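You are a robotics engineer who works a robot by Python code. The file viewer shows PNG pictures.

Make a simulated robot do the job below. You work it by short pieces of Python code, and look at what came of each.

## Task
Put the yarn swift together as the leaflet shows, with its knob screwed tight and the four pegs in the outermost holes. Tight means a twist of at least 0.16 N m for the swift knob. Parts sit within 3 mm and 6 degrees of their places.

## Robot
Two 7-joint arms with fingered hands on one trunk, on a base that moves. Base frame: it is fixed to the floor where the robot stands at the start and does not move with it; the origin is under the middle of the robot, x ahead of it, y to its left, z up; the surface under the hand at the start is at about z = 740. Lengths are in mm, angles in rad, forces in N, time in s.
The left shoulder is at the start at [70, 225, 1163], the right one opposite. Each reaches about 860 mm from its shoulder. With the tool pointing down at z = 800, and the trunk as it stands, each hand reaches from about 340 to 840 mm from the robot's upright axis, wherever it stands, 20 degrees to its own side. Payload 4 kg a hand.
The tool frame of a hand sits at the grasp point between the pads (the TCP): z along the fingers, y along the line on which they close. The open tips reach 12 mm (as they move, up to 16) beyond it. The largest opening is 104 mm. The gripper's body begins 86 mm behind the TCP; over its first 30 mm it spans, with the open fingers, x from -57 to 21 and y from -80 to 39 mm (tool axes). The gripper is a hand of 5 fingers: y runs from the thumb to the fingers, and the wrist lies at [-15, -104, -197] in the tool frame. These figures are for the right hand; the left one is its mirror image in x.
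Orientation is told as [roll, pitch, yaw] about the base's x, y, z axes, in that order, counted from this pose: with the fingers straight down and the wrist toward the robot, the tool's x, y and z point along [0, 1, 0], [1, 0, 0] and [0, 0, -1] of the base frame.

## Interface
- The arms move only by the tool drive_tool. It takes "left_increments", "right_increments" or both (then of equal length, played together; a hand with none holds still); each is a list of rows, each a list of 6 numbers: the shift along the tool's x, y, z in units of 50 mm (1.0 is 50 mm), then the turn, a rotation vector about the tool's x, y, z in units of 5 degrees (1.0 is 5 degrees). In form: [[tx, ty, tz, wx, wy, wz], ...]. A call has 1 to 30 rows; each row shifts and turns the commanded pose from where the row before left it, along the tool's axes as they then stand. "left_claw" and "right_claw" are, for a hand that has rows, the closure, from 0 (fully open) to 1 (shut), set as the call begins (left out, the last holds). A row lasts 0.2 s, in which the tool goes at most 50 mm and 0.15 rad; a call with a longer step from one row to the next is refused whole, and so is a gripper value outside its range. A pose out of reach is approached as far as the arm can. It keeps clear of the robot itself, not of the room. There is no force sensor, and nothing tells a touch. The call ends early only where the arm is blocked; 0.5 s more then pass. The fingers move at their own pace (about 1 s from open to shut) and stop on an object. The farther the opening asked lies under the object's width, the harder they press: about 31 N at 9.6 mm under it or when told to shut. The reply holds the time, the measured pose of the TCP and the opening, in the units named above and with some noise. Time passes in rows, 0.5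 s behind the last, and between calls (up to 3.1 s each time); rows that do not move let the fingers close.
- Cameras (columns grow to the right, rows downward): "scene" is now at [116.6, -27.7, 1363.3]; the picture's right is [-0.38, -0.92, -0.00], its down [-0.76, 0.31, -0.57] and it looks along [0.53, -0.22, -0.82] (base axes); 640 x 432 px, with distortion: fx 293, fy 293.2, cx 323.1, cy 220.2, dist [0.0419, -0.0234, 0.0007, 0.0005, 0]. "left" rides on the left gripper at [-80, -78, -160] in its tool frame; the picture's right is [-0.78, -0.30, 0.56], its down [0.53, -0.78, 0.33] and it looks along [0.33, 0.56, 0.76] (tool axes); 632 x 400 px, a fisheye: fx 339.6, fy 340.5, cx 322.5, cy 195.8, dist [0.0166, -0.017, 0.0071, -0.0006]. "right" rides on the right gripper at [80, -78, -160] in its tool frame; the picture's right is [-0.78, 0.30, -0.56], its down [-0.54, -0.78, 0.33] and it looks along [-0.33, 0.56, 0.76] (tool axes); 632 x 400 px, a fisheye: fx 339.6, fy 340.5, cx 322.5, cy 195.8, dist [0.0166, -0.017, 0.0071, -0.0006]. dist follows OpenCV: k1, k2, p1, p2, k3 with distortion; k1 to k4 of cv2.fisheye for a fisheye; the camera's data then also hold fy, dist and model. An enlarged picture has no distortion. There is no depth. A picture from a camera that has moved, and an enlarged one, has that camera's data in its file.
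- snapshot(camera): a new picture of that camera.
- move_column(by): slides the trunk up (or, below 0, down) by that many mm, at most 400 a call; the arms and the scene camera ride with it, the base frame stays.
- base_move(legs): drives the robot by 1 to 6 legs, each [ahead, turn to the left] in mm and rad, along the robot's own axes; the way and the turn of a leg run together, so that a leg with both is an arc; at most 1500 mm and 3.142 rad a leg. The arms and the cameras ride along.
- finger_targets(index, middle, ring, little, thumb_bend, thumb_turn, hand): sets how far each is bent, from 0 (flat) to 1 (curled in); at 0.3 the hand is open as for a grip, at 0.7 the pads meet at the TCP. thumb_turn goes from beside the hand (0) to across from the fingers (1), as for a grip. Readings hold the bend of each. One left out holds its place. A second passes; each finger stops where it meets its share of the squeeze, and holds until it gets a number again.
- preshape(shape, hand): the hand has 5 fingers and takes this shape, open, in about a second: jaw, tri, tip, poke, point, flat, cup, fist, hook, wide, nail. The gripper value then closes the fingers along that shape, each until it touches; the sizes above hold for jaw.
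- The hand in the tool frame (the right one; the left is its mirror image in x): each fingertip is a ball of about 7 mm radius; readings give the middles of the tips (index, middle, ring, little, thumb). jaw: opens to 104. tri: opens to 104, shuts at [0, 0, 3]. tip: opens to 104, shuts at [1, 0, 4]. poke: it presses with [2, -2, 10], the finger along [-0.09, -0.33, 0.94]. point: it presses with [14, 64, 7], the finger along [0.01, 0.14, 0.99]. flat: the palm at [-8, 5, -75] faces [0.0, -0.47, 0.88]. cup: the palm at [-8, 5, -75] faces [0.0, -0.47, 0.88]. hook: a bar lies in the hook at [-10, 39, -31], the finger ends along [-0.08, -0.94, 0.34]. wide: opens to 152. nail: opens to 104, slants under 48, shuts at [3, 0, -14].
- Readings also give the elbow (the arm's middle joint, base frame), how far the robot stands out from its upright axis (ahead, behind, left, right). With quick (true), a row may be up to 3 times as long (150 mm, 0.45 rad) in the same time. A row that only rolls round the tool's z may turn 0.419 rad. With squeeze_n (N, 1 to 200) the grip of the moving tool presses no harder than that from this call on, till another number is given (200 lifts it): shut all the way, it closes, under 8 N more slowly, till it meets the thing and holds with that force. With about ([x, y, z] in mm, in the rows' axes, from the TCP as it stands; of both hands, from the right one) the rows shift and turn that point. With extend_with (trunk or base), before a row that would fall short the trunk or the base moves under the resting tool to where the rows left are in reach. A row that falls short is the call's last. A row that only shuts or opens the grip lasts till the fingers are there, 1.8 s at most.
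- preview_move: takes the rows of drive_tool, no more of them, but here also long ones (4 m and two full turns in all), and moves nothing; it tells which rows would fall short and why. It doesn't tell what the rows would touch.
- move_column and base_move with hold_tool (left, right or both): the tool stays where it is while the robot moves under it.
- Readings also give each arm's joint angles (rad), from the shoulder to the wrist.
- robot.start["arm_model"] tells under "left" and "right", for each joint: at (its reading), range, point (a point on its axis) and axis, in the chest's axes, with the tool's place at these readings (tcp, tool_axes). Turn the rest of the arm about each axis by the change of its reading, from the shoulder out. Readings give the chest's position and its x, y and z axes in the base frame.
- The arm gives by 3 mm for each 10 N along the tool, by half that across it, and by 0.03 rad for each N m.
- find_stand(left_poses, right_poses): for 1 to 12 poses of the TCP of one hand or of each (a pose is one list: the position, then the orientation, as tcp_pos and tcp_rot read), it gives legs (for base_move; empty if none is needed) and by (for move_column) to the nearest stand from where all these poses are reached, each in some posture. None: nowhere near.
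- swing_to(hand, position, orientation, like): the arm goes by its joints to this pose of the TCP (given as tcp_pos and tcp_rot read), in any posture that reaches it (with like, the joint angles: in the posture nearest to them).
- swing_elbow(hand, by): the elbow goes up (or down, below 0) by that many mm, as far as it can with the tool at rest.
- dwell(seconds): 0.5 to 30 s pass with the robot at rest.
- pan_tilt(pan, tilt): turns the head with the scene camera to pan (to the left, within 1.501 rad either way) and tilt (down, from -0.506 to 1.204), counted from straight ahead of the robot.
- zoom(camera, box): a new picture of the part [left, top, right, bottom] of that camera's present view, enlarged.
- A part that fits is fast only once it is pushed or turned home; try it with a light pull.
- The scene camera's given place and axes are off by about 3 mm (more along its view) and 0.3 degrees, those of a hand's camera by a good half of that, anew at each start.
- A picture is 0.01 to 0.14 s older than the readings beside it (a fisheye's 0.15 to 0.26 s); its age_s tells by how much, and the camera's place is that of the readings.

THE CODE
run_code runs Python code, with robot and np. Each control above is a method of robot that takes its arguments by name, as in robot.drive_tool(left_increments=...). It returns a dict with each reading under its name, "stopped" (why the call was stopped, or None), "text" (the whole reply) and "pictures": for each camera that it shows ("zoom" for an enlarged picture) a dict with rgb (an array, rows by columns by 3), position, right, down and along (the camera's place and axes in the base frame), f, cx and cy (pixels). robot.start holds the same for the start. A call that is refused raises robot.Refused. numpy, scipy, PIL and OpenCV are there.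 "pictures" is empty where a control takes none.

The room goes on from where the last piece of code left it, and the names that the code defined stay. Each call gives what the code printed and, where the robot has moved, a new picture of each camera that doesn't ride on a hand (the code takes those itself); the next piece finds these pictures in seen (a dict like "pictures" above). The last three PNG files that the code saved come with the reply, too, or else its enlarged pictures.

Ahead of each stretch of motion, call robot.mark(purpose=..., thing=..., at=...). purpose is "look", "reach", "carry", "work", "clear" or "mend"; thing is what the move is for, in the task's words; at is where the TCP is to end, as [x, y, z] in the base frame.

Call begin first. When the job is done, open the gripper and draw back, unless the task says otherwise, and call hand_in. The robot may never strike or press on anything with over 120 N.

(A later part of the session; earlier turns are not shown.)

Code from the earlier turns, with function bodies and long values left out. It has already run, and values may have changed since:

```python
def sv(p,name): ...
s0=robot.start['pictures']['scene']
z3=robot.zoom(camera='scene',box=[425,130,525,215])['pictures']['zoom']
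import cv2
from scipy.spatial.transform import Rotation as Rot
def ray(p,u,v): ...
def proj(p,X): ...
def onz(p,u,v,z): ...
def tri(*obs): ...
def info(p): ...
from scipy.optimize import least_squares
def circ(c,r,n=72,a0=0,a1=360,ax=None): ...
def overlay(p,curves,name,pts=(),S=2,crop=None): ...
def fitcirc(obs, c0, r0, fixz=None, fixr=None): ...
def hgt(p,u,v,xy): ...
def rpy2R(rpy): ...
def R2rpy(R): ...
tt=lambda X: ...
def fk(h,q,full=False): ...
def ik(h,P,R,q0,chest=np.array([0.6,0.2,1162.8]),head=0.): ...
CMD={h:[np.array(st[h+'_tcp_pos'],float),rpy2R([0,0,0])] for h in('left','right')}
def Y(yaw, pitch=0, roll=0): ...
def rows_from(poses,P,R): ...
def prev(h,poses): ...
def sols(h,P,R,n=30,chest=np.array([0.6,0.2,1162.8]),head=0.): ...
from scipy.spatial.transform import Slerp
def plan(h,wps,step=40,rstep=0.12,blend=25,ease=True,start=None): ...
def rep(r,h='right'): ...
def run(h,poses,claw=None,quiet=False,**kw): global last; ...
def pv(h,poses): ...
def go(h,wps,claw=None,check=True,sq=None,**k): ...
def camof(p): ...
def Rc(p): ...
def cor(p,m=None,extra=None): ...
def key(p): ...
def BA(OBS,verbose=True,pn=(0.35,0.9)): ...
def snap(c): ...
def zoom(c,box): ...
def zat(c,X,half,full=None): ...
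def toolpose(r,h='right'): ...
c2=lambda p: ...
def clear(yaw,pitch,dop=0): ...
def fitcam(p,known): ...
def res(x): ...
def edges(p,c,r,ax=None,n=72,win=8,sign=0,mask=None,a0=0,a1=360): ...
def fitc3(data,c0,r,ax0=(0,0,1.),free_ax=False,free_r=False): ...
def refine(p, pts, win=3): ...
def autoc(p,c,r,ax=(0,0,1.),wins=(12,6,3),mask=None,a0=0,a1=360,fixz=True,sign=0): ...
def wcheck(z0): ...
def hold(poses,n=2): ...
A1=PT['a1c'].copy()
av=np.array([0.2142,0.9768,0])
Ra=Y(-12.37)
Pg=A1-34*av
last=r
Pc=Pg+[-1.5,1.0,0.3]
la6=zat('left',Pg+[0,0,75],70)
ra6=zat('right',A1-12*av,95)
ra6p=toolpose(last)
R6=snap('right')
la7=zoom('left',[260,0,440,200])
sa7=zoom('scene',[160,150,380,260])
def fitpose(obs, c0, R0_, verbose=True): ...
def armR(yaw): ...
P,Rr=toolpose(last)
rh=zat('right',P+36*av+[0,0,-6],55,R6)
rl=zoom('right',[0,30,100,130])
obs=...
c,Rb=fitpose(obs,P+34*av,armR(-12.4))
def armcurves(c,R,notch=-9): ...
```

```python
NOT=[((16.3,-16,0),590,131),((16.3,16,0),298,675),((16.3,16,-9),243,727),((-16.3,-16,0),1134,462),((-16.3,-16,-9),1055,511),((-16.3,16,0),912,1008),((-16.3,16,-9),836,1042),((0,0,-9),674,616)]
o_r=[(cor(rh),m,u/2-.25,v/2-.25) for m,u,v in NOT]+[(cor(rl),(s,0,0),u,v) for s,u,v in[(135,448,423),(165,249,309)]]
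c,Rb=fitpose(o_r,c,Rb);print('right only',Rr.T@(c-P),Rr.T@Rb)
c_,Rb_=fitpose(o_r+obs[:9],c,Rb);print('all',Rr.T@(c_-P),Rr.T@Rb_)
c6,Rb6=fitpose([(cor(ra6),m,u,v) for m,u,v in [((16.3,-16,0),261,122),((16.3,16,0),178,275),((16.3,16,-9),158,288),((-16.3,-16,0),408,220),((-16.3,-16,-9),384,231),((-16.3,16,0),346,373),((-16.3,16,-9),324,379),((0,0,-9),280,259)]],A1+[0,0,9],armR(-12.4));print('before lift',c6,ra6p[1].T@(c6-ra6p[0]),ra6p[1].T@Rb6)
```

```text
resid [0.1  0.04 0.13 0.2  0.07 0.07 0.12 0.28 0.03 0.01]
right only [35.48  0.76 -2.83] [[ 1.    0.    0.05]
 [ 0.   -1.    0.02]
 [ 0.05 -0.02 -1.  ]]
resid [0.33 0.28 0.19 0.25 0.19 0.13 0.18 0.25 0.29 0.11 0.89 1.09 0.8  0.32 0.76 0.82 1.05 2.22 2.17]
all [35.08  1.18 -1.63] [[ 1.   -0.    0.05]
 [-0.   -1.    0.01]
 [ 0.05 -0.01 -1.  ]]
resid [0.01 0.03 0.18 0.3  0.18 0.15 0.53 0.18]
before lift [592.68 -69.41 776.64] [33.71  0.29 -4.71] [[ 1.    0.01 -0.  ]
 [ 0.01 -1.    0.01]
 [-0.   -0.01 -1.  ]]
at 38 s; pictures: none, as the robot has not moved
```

```python
ct,Rt=Rr.T@(c-P),Rr.T@Rb
SPr=np.array([481.5,-629.8,821.5])
Rh=armR(0)@Rt.T;print(np.degrees(R2rpy(Rh)))
hb=ct+Rt@[0,0,-18];Pt=SPr+[0,0,6]-Rh@hb;print(Pt)
poses=plan('right',[(Pt+[25,120,32],Rh),(Pt+[0,0,28],Rh,32),(Pt,Rh,12)],step=45,blend=25)
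print(pv('right',poses)[:60]);r=run('right',hold(poses,2))
P,Rr=toolpose(last);R7=snap('right')
rh2=zat('right',SPr+[-3,3,-8],75,R7);sh2=zat('scene',SPr+[0,0,-8],26);rl2=zoom('right',[0,30,100,130])
sv(rh2,'o1.png');sv(sh2,'o2.png');sv(zoom('scene',[370,110,600,260]),'o3.png')
```

```text
[ 3.09 -1.08  0.11]
[ 480.9  -665.07  840.75]
every row is in reach
right fingertips at the last pose, as 
t 42.4 stop None | pos [ 481.9 -666.2  840.7] rpy [ 2.98 -1.2   0.11] | err [ 1.   -1.13 -0.05] [-0.11 -0.12 -0.  ] | open 22.2
   q [1.271, 1.471, -1.695, 1.068, 2.279, -0.649, -0.756] elbow [121.0, -551.7, 1146.5] chest [0.8, 0.0, 1164.5]
   tips [[8.2, 19.6, 3.1], [-8.7, 18.8, 4.6], [-25.2, -3.8, -66.9], [-37.7, -5.1, -71.4], [2.0, -21.0, 2.8]]
at 42 s; pictures: scene, o1.png, o2.png, o3.png
```

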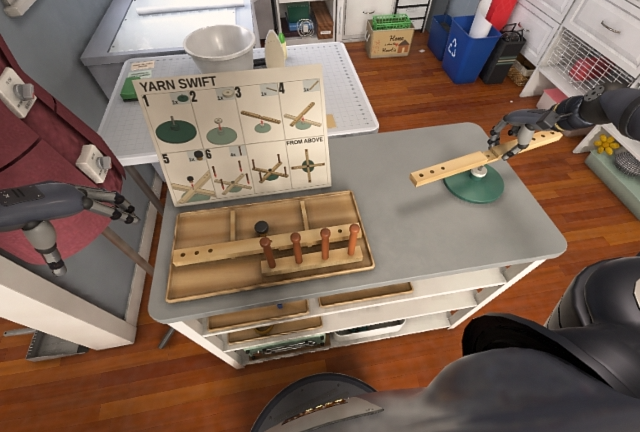

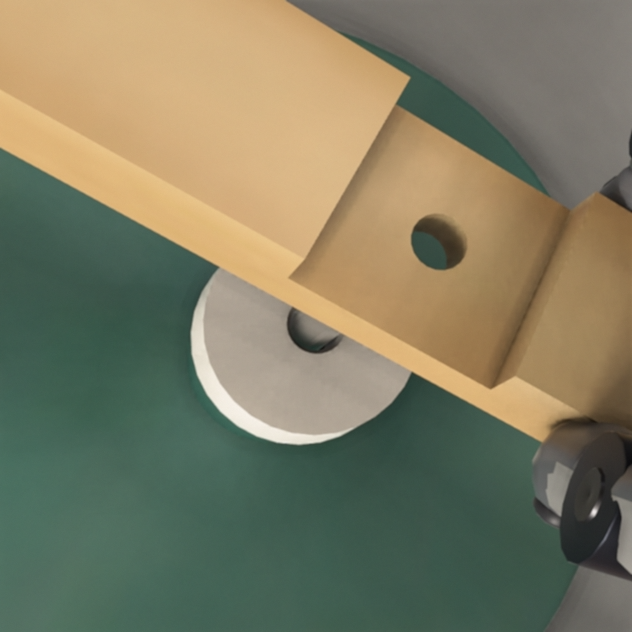

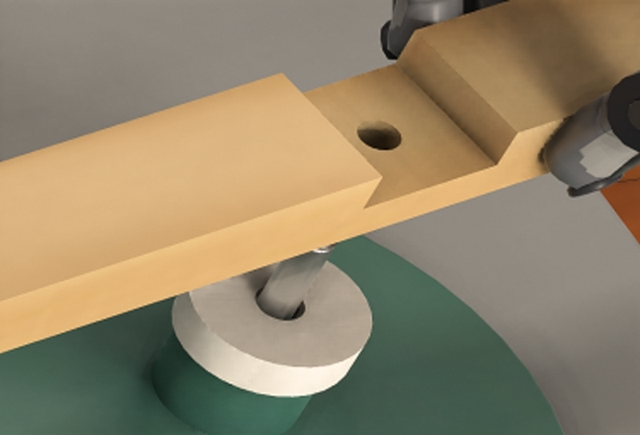

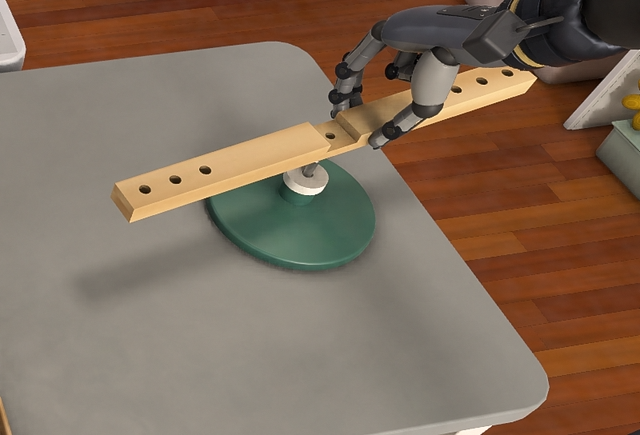

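```python
sw3=zoom('scene',[370,110,600,260])
def sub(p,pts,w=4):
    g=cv2.cvtColor(np.asarray(p['rgb']).astype(np.uint8),cv2.COLOR_RGB2GRAY);a=np.array(pts,np.float32).reshape(-1,1,2).copy()
    return cv2.cornerSubPix(g,a,(w,w),(-1,-1),(3,30,0.01)).reshape(-1,2)
M=[(16.3,-16,0),(16.3,16,0),(16.3,16,-9),(-16.3,-16,0),(-16.3,-16,-9),(-16.3,16,0),(-16.3,16,-9),(0,0,-9)]
ur=[(410,77),(306,257),(289,277),(597,193),(569,210),(516,376),(493,388),(439.5,241.5)]
us=[(282,73),(382,177),(364,210),(415,29),(397,63),(518,131),(497,165),(379.5,135.5)]
o_r=[(cor(rh2),m,*u) for m,u in zip(M,ur)];o_s=[(cor(sh2),m,*u) for m,u in zip(M,us)]
o_w=[(cor(sw3),(s,0,0),u,v) for s,u,v in[(195,145,189),(165,175,180),(135,205,170),(-135,456,90),(-165,482,81),(-195,507,73)]]
c1,Rb1=fitpose(o_r,P+Rr@ct,Rr@Rt);print('right',c1,Rb1[2],Rr.T@(c1-P))
c2_,Rb2=fitpose(o_s+o_w,P+Rr@ct,Rr@Rt);print('scene',c2_,Rb2[2])
wr=autoc(cor(rh2),onz(cor(rh2),311,325,790),19,mask=lambda u,v:v>270+(u-215)*0.53+8,wins=(6,4,3));print('washer right',wr)
ws=autoc(cor(sh2),onz(cor(sh2),280,305,790),19,mask=lambda u,v:v>350-u*0.3+12,wins=(6,4,3));print('washer scene',ws)
# height of the washer top as each camera sees it, from its size
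for p,w in((rh2,wr),(sh2,ws)):
    o=cor(p)['position'];print('washer by size',o+(w[0]-o)*19/w[1])
hr=ray(cor(rh2),*ur[-1]);hs=ray(cor(sh2),*us[-1])
for dz in (44,45,46,47,48,49):
    print(dz,'right',(onz(cor(rh2),*ur[-1],790+dz)-wr[0])[:2],'scene',(onz(cor(sh2),*us[-1],790+dz)-ws[0])[:2])
overlay(cor(rh2),armcurves(c1,Rb1)+[circ(wr[0],19),circ(wr[0],3.9),circ(wr[0],5.2)],'o1.png');overlay(cor(sh2),armcurves(c2_,Rb2)+[circ(ws[0],19),circ(ws[0],3.9),circ(ws[0]+[0,0,18],3.9)],'o2.png')
```

```text
resid [0.16 0.08 0.11 0.36 0.19 0.16 0.34 0.02]
right [ 483.26 -631.62  845.16] [-0.03  0.01  1.  ] [34.76  1.53 -2.62]
resid [0.11 0.22 0.27 0.35 0.32 0.39 0.07 0.11 0.33 0.38 0.13 0.45 0.2  0.31]
scene [ 481.39 -631.55  844.87] [-0.03 -0.01  1.  ]
washer right (array([ 480.54, -628.46,  790.  ]), np.float64(18.893850003663825), np.float64(0.030365812533453607))
washer scene (array([ 479.68, -629.48,  790.  ]), np.float64(18.989383964722897), np.float64(0.016464223183351834))
washer by size [ 480.98 -628.64  788.81]
washer by size [ 479.89 -629.81  789.68]
44 right [ 3.7  -3.84] scene [ 2.99 -4.33]
45 right [ 3.22 -3.63] scene [ 2.3  -3.19]
46 right [ 2.74 -3.41] scene [ 1.61 -2.04]
47 right [ 2.26 -3.19] scene [ 0.92 -0.9 ]
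48 right [ 1.77 -2.98] scene [0.23 0.24]
49 right [ 1.29 -2.76] scene [-0.46  1.39]
at 42 s; pictures: o1.png, o2.png
```

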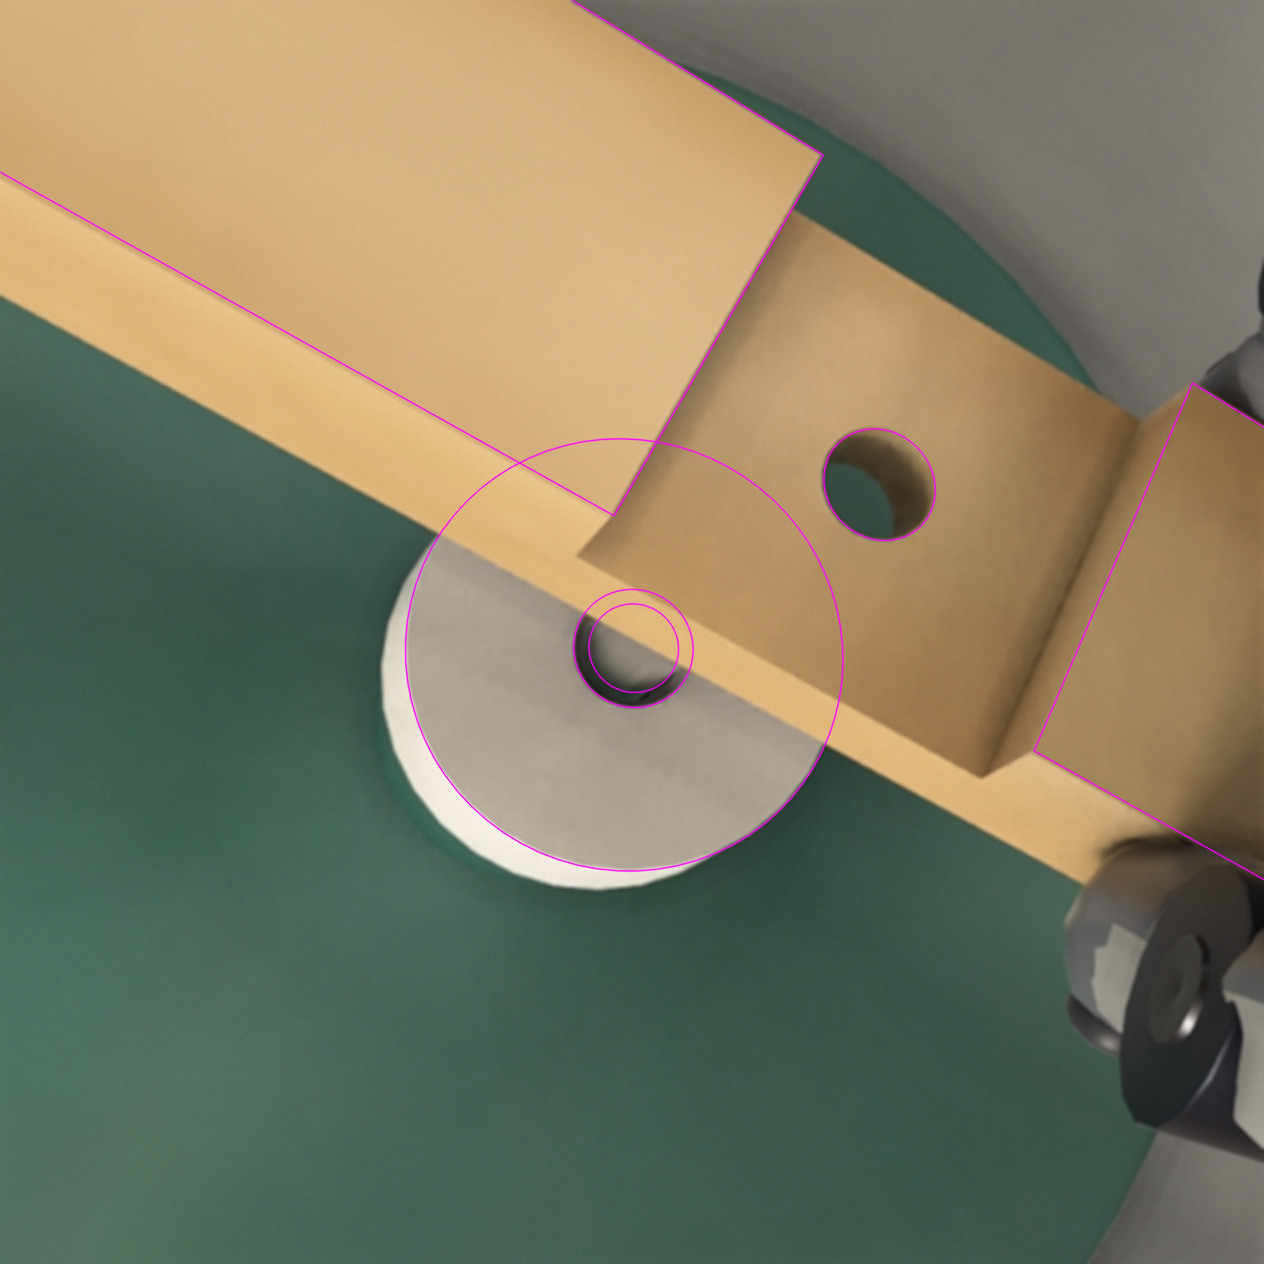

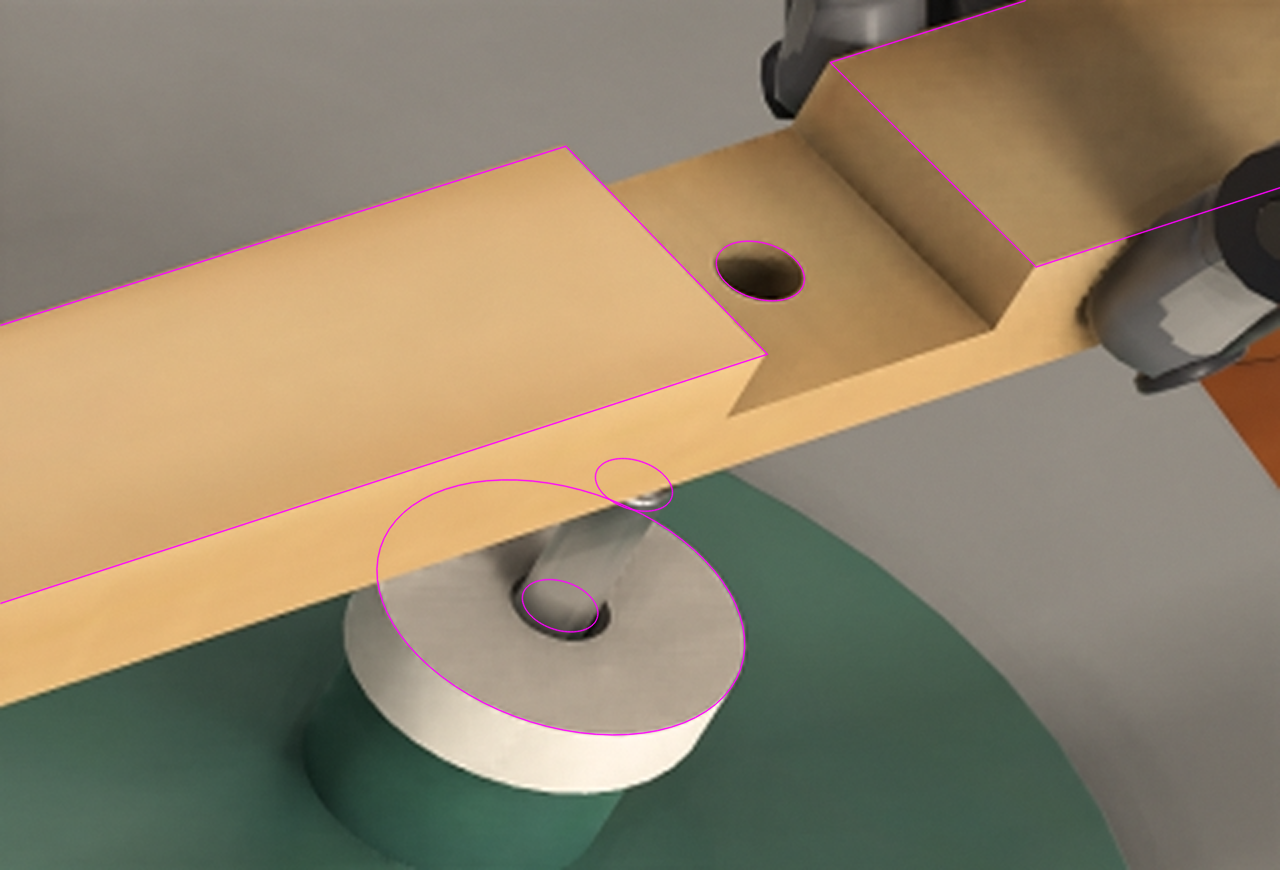

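```python
def adjust(h,pivot,rotvec=(0,0,0),shift=(0,0,0)):
    Q=Rot.from_rotvec(np.array(rotvec,float)).as_matrix();P0,R0_=CMD[h]
    return (np.array(pivot)+Q@(P0-np.array(pivot))+np.array(shift,float),Q@R0_)
tg=adjust('right',c1+[0,0,-9],(0.034,0,0),(-2.6,3.2,-3))
r=run('right',hold([tg],2))
def box_of(p,full):
    H,W_=p['rgb'].shape[:2];return None
u,v=proj(cor(R7),SPr+[-3,3,-8]);rbox2=[u-75,v-75,u+75,v+75]
u,v=proj(cor(s0),SPr+[0,0,-8]);sbox2=[u-26,v-17.7,u+26,v+17.7]
def track(p0,p1,pts,w=14):
    g0,g1=[cv2.cvtColor(np.asarray(p['rgb']).astype(np.uint8),cv2.COLOR_RGB2GRAY).astype(np.float32) for p in(p0,p1)];out=[]
    for u,v in pts:
        sh=np.array([p1['cx']-p0['cx'],p1['cy']-p0['cy']]);T=cv2.getRectSubPix(g0,(2*w+1,2*w+1),(float(u),float(v)));S=45
        I=cv2.getRectSubPix(g1,(2*(w+S)+1,2*(w+S)+1),(float(u+sh[0]),float(v+sh[1])));m=cv2.matchTemplate(I,T,cv2.TM_CCOEFF_NORMED)
        j,i=np.unravel_index(np.argmax(m),m.shape);j=min(max(j,1),2*S-1);i=min(max(i,1),2*S-1)
        f=lambda a,b,c_:0.5*(a-c_)/(a-2*b+c_+1e-9)
        out.append((u+sh[0]+i-S+f(*m[j,i-1:i+2]),v+sh[1]+j-S+f(*m[j-1:j+2,i]),m[j,i]))
    return np.array(out)
def armcheck(dzs):
    a=zoom('right',rbox2);b=zoom('scene',sbox2)
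    ta=track(rh2,a,[ur[-1]],w=36)[0];tb=track(sh2,b,[us[-1]],w=28)[0];print(ta,tb)
    tall=track(rh2,a,ur);c3,R3_=fitpose([(cor(a),m,u,v) for m,(u,v,q) in zip(M,tall) if q>0.8],c1,Rb1);print(c3,R3_[2])
    w1=autoc(cor(a),wr[0],19,mask=lambda u,v:v>270+(u-215)*0.53+12,wins=(14,7,4,3),sign=0);w2=autoc(cor(b),ws[0],19,mask=lambda u,v:v>350-u*0.3+40,wins=(4,3));print(w1,w2)
    for dz in dzs: print(dz,'right',(onz(cor(a),*ta[:2],790+dz)-w1[0])[:2],'scene',(onz(cor(b),*tb[:2],790+dz)-w2[0])[:2])
    overlay(cor(a),[circ(w1[0],19)],'o1.png',S=1);overlay(cor(b),[circ(w2[0],19)],'o2.png',S=1)
armcheck((41,42,43,44))
```

```text
t 43.1 stop None | pos [ 478.6 -662.6  838.1] rpy [ 5.04 -1.15  0.11] | err [ 0.3  -0.59  1.49] [ 0.01 -0.06  0.04] | open 22.2
   q [1.251, 1.47, -1.689, 1.054, 2.337, -0.668, -0.787] elbow [118.6, -547.7, 1146.1] chest [0.8, -0.1, 1164.4]
   tips [[8.2, 19.6, 3.1], [-8.7, 18.8, 4.6], [-25.2, -3.8, -66.9], [-37.7, -5.1, -71.4], [2.0, -21.0, 2.8]]
[439.85 241.3    0.96] [448.18 164.65   0.48]
resid [0.11 0.05 0.12 7.16 1.98 0.33 0.21]
[ 478.34 -627.45  842.24] [-0.    0.02  1.  ]
(array([ 479.48, -628.13,  790.  ]), np.float64(18.837543465459742), np.float64(0.02567049194214377)) (array([ 479.57, -629.33,  790.  ]), np.float64(18.975662783542134), np.float64(0.01802104131072113))
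41 right [-0.25  0.37] scene [ -6.71 -19.7 ]
42 right [-0.73  0.55] scene [ -7.38 -18.54]
43 right [-1.2   0.73] scene [ -8.04 -17.37]
44 right [-1.68  0.91] scene [ -8.71 -16.2 ]
at 43 s; pictures: scene, o1.png, o2.png
```

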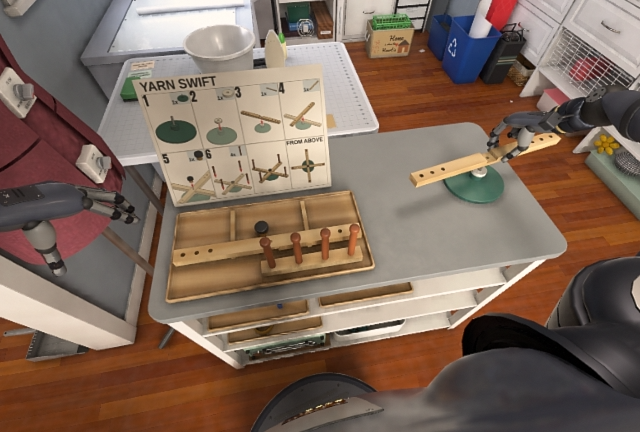

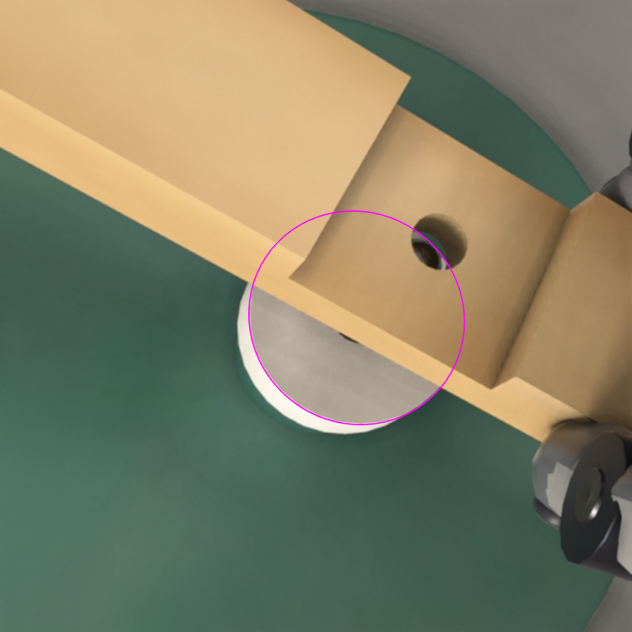

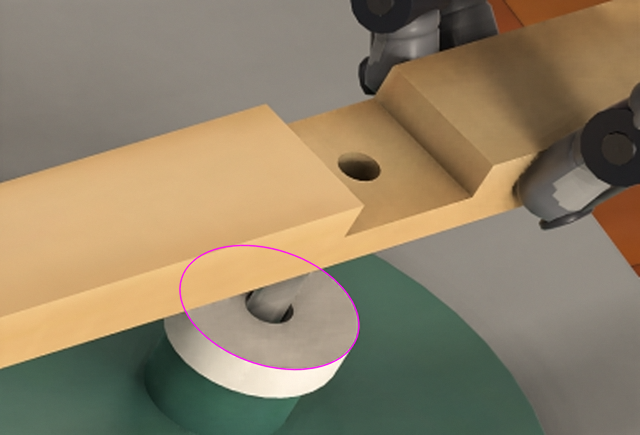

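```python
b=zoom('scene',sbox2);w2=autoc(cor(b),ws[0],19,mask=lambda u,v:v>350-u*0.3+40,wins=(4,3))
for dz in (41,42,43,44): print(dz,(onz(cor(b),359,166.5,790+dz)-w2[0])[:2])
u,v=proj(cor(snap('right')),np.array([478.4,-627.5,833]));a=zoom('right',[u-20,v-20,u+20,v+20])
s_=np.array([479.48,-628.13,821.0])
overlay(cor(a),[circ(s_,2.8),circ(s_-[0,0,1.2],3.9),circ([478.34,-627.45,833.24],4.3),circ([478.34,-627.45,824.24],4.3)],'o1.png',S=1)
```

```text
41 [ 0.03 -1.78]
42 [-0.65 -0.65]
43 [-1.33  0.48]
44 [-2.01  1.61]
at 43 s; pictures: o1.png
```

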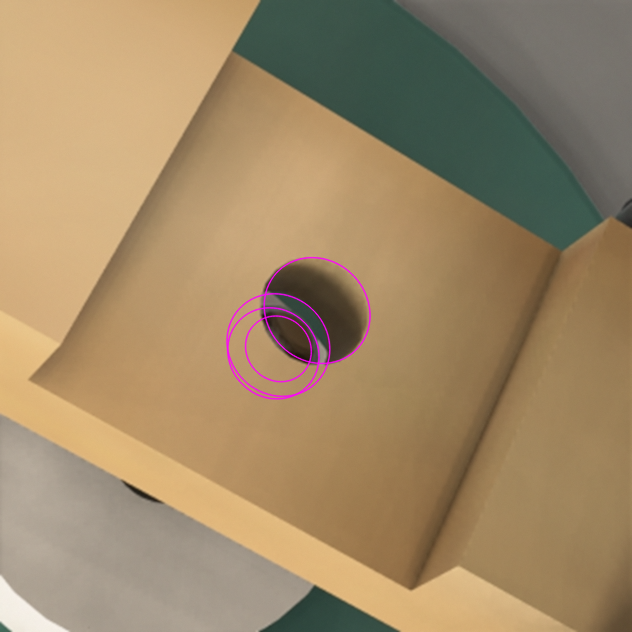

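```python
P0,Rh=CMD['right'][0].copy()+[1.0,-0.6,0],CMD['right'][1]
r=run('right',hold([(P0-[0,0,z],Rh) for z in (1,3.5,6,9)],1))
a=zoom('right',rbox2);b=zoom('scene',sbox2)
```

```text
t 44.2 stop None | pos [ 481.  -664.1  827.3] rpy [ 4.93 -1.15  0.11] | err [ 1.7  -1.49 -0.31] [-0.11 -0.06  0.04] | open 22.2
   q [1.222, 1.447, -1.689, 1.026, 2.379, -0.654, -0.824] elbow [127.7, -549.0, 1141.3] chest [0.9, -0.1, 1164.4]
   tips [[8.2, 19.6, 3.1], [-8.7, 18.8, 4.6], [-25.2, -3.8, -66.9], [-37.7, -5.1, -71.4], [2.0, -21.0, 2.8]]
at 44 s; pictures: scene, 195_zoom.png, 196_zoom.png
```

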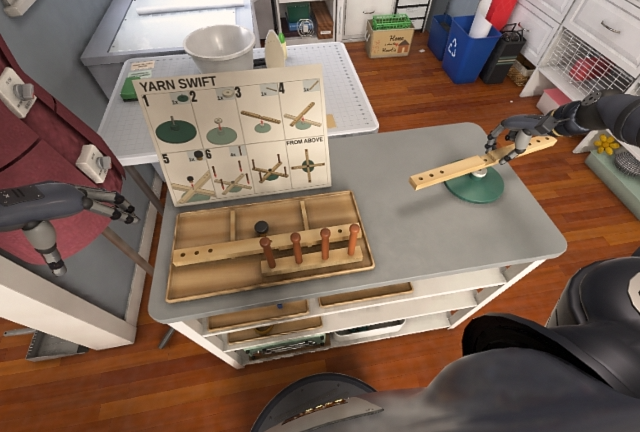

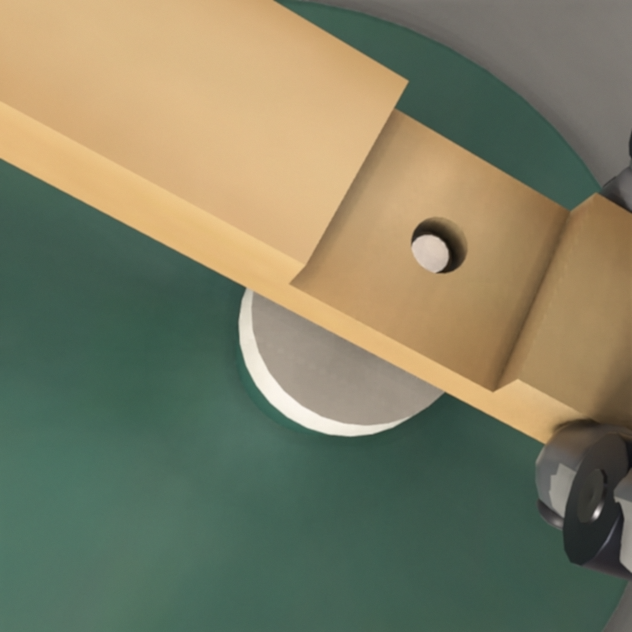

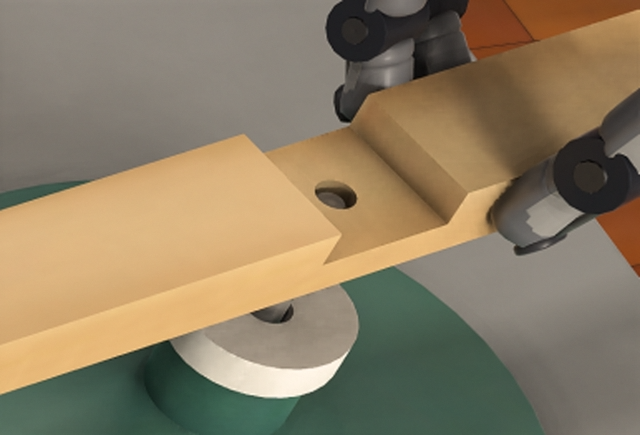

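```python
P0=CMD['right'][0].copy()+[-1.2,0.6,0]
r=run('right',hold([(P0-[0,0,z],Rh) for z in (3,8,14,19,22.5,24.5)],1))
a=zoom('right',rbox2);b=zat('scene',[480,-629,795],30)
```

```text
t 45.7 stop None | pos [ 480.3 -663.5  816.3] rpy [ 5.16 -1.89 -0.29] | err [ 2.2  -1.49 13.19] [ 0.12 -0.81 -0.36] | open 22.6
   q [1.166, 1.426, -1.676, 0.995, 2.461, -0.628, -0.888] elbow [131.2, -549.4, 1137.7] chest [-1.1, 2.7, 1164.6]
   tips [[8.2, 19.6, 3.1], [-8.7, 19.9, 3.8], [-25.2, -3.8, -66.9], [-37.7, -5.1, -71.4], [0.9, -20.4, 2.8]]
at 46 s; pictures: scene, 199_zoom.png, 201_zoom.png
```

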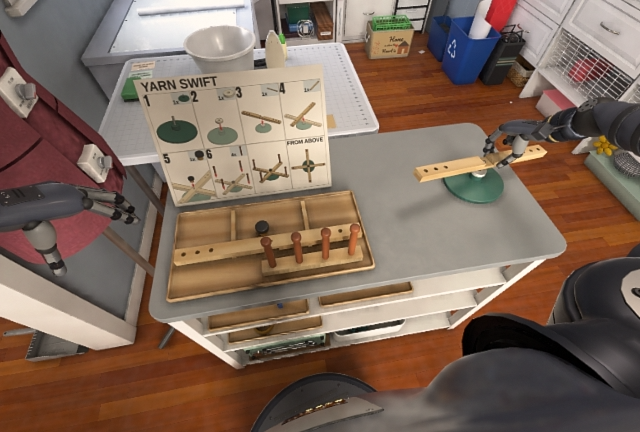

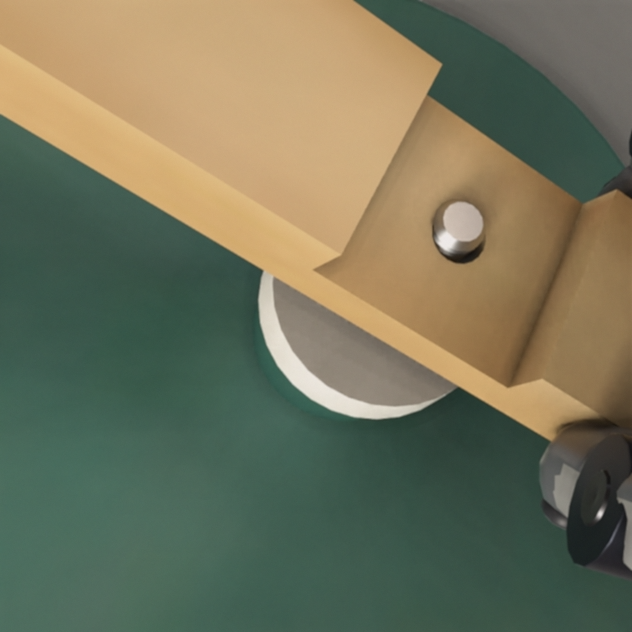

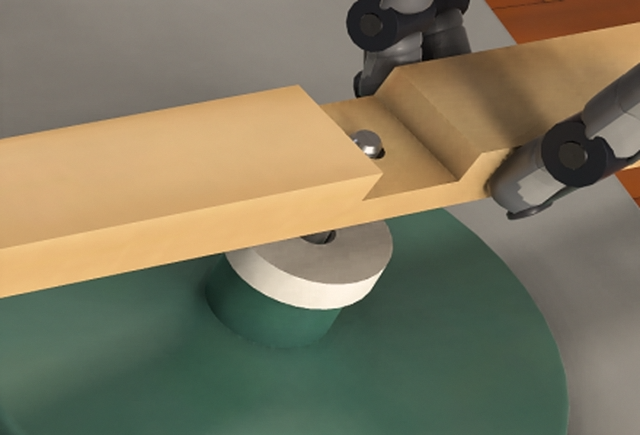

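```python
P,Rr=toolpose(last)
ur3=[(442,64),(341,254),(313,270),(618,190),(583,204),(543,378),(508,388)]
us3=[(300,85),(382,174),(363,202),(395,66),(378,96),(480,152),(461,181)]
o_r=[(cor(a),m,*u) for m,u in zip(M,ur3)];o_s=[(cor(b),m,*u) for m,u in zip(M,us3)]
c3,Rb3=fitpose(o_r,c1-[0,0,20],Rb1);print('right',c3,Rb3,Rr.T@(c3-P))
sw4=zoom('scene',[370,110,600,260]);sv(sw4,'o1.png')
c4,Rb4=fitpose(o_s,c1-[0,0,20],Rb1);print('scene',c4,Rb4)
print('spindle top',tri((cor(a),461,220),(cor(b),367,137)))
w1=autoc(cor(a),wr[0],19,mask=lambda u,v:v>270+(u-265)*0.6+10,wins=(14,7,4,3));print(w1)
overlay(cor(a),armcurves(c3,Rb3)+[circ(w1[0],19),circ(w1[0]+[0,0,31],2.8)],'o2.png')
```

```text
resid [0.06 0.05 0.06 0.22 0.1  0.07 0.07]
right [ 479.73 -631.21  827.4 ] [[ 0.01 -1.   -0.01]
 [ 0.99  0.01 -0.16]
 [ 0.16 -0.01  0.99]] [33.16 -0.37 -8.17]
resid [0.38 0.22 0.33 0.53 0.51 0.46 0.29]
scene [ 481.77 -636.55  823.12] [[ 0.02 -1.   -0.02]
 [ 0.99  0.02 -0.14]
 [ 0.14 -0.02  0.99]]
spindle top (array([ 479.89, -628.43,  822.06]), array([0.16, 0.16]))
(array([ 480.34, -629.  ,  790.  ]), np.float64(19.024132784548648), np.float64(0.03519539088105539))
at 46 s; pictures: o1.png, o2.png
```

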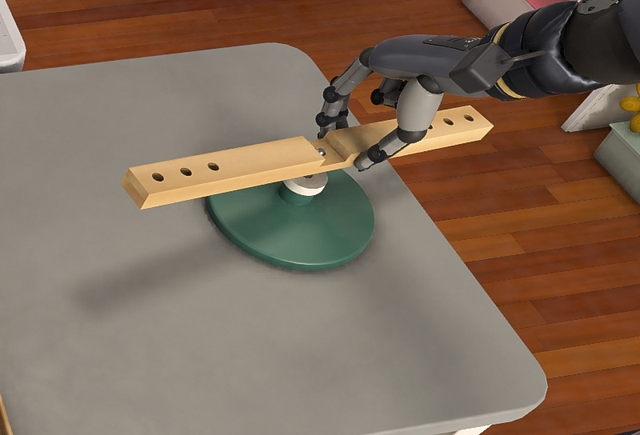

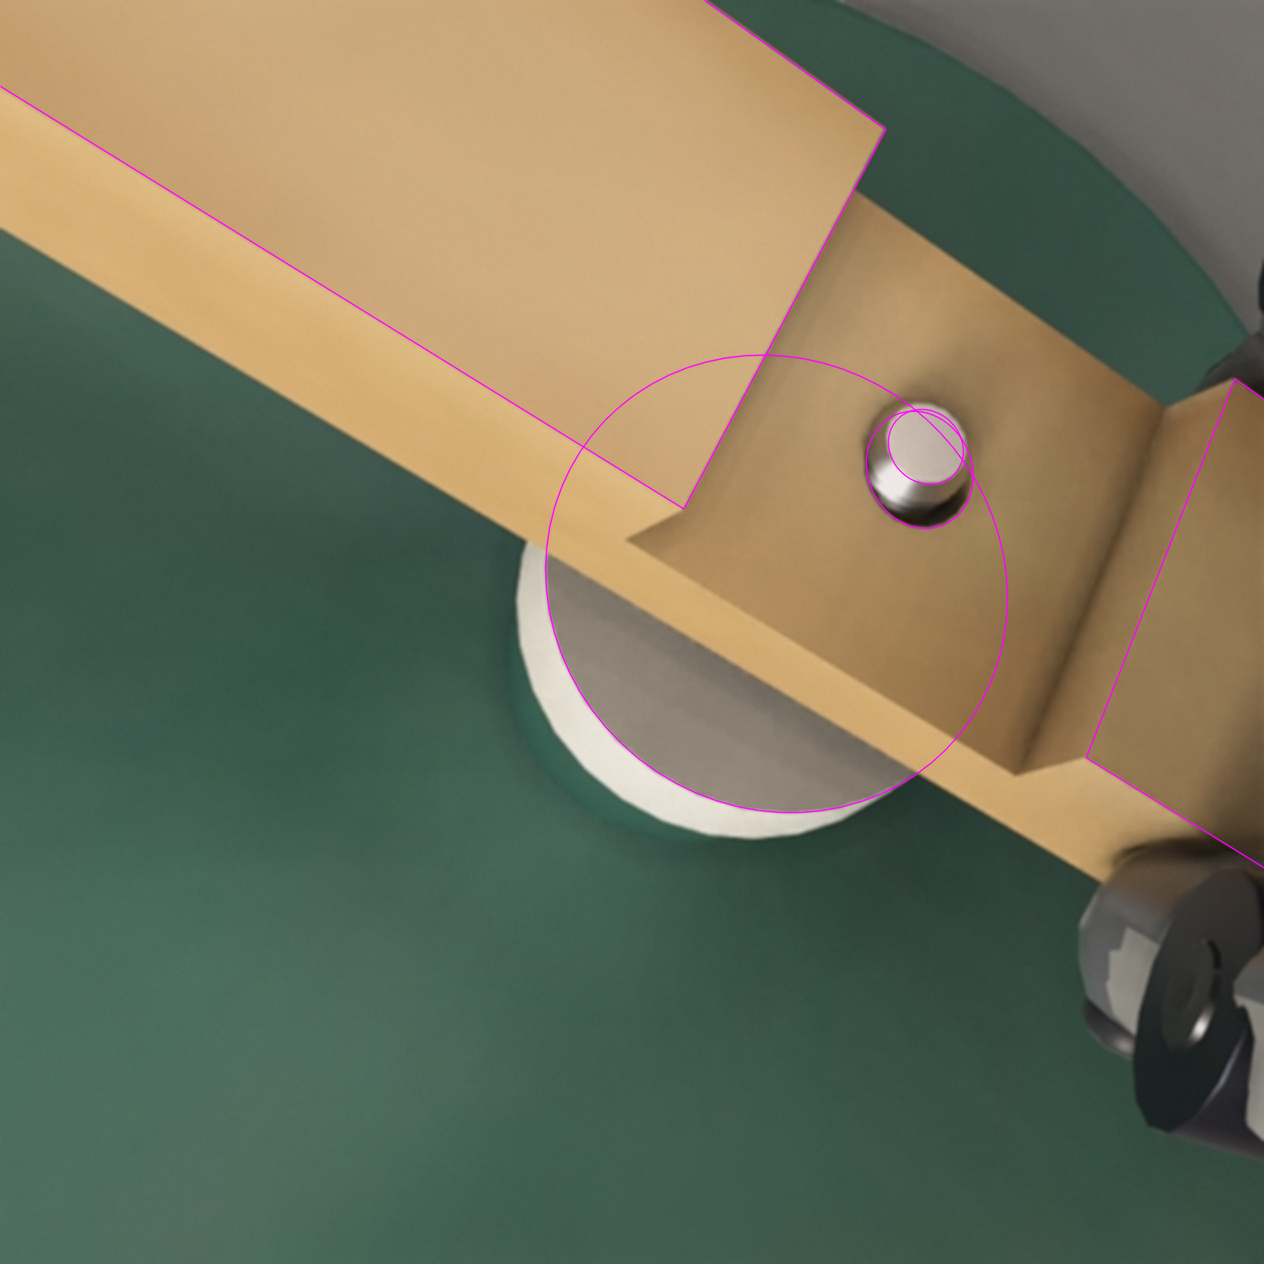

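```python
robot.mark(purpose='mend',thing='swift arm with the notch up',at=[480,-663,822])
ct,Rt=Rr.T@(c3-P),Rr.T@Rb3
hm=ct+Rt@[0,0,-13.5];Hm=P+Rr@hm;print('hole mid',Hm)
Rl=armR(-0.4)@Rt.T;bias=np.array([1.0,-0.8,0.5])
Ht=np.array([480.3,-629.0,Hm[2]])
sl=Slerp([0,1],Rot.from_matrix(np.array([Rr,Rl])))
poses=[((CMD['right'][0]+P)/2,Rr),(P-bias,Rr)]+[(Hm+(Ht-Hm)*s-sl(s).as_matrix()@hm-bias,sl(s).as_matrix()) for s in(0.33,0.67,1)]
r=run('right',hold(poses,2))
a2=zoom('right',rbox2);b2=zat('scene',[480,-629,795],30)
def armfit(a_ref,u_ref,a_new,c0,R0_):
    t=track(a_ref,a_new,u_ref,w=12);print(t[:,2]);return fitpose([(cor(a_new),m,u,v) for m,(u,v,q) in zip(M,t) if q>0.85],c0,R0_)
P,Rr=toolpose(last);c5,Rb5=armfit(a,ur3,a2,P+Rr@ct,Rr@Rt);print(c5,Rb5,Rr.T@(c5-P))
overlay(cor(a2),armcurves(c5,Rb5),'o1.png');sv(b2,'o2.png')
```

```text
hole mid [ 479.87 -629.07  814.07]
t 47.2 stop None | pos [ 478.8 -662.3  822.2] rpy [-3.67 -1.38  0.  ] | err [-1.1  -0.46  1.  ] [ 0.26 -0.07 -0.15] | open 22.6
   q [1.239, 1.496, -1.709, 1.192, 2.066, -0.496, -0.604] elbow [110.7, -553.4, 1145.6] chest [0.2, -0.7, 1163.5]
   tips [[8.2, 19.6, 3.1], [-8.7, 19.9, 3.9], [-25.2, -3.8, -66.9], [-37.7, -5.1, -71.4], [-0.1, -20.9, 2.3]]
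[1.   0.98 0.98 0.92 0.95 0.97 0.99]
resid [0.12 0.08 0.05 0.44 0.12 0.15 0.15]
[ 478.98 -626.13  827.29] [[ 0.03 -1.   -0.01]
 [ 1.    0.03  0.05]
 [-0.05 -0.01  1.  ]] [35.77  0.3  -7.38]
at 47 s; pictures: scene, o1.png, o2.png
```

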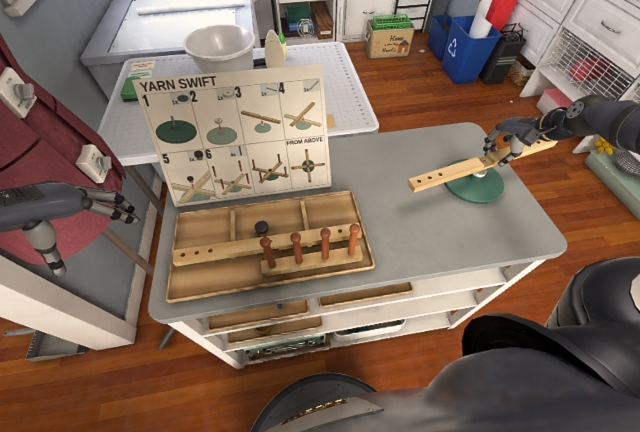

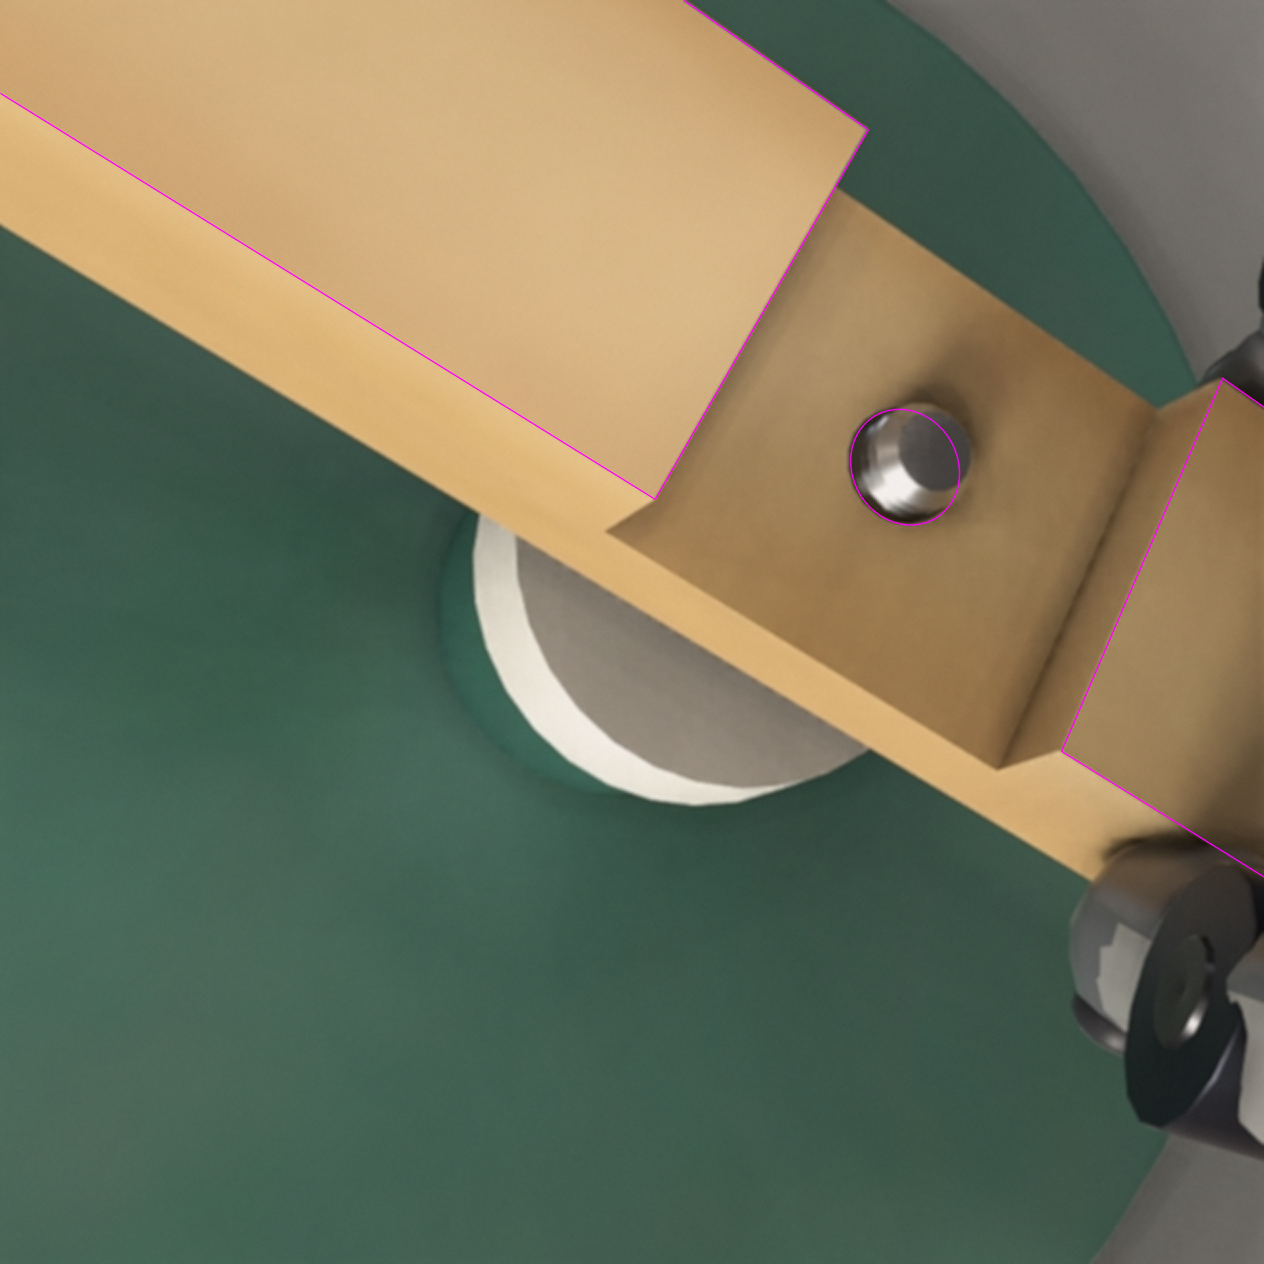

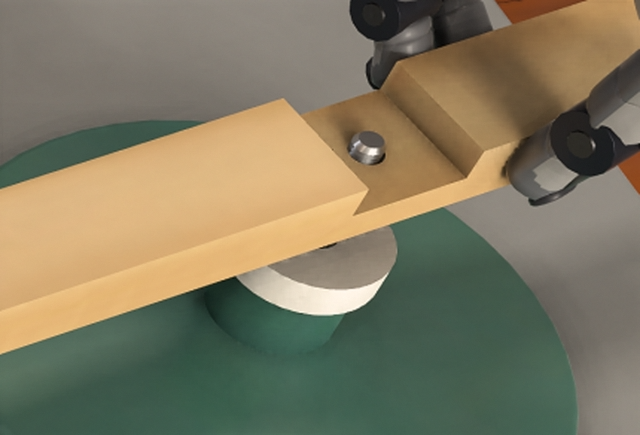

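```python
w1=autoc(cor(a2),onz(cor(a2),375,275,790),19,mask=lambda u,v:v>258+(u-238)*0.6+10,wins=(14,7,4,3));print('washer right',w1)
w2=autoc(cor(b2),[479.6,-629.3,790],19,mask=lambda u,v:v>355-u*0.33+12 and u>262,wins=(10,5,3));print('washer scene',w2)
print('top right',onz(cor(a2),466,226,821.5),'top scene',onz(cor(b2),369,139,821.5),'before',onz(cor(b),367,137,821.5),onz(cor(a),461,220,821.5))
print('hole mid',c5+Rb5@[0,0,-13.5])
bs=zat('scene',[480,-629,760],50);overlay(cor(bs),[circ([479.6,-629.3,753],78),circ([479.6,-629.3,742],80),circ(w2[0],19)],'o1.png')
overlay(cor(z3),[circ([479.6,-629.3,753],78),circ([479.6,-629.3,742],80)],'o2.png')
```

```text
washer right (array([ 479.75, -627.3 ,  790.  ]), np.float64(19.019208268742148), np.float64(0.03255250770733831))
washer scene (array([ 479.63, -629.4 ,  790.  ]), np.float64(19.018046727753067), np.float64(0.035126124306792406))
top right [ 479.51 -626.83  821.5 ] top scene [ 480.07 -628.49  821.5 ] before [ 480.08 -629.    821.5 ] [ 480.35 -628.53  821.5 ]
hole mid [ 479.12 -626.74  813.8 ]
at 47 s; pictures: o1.png, o2.png
```

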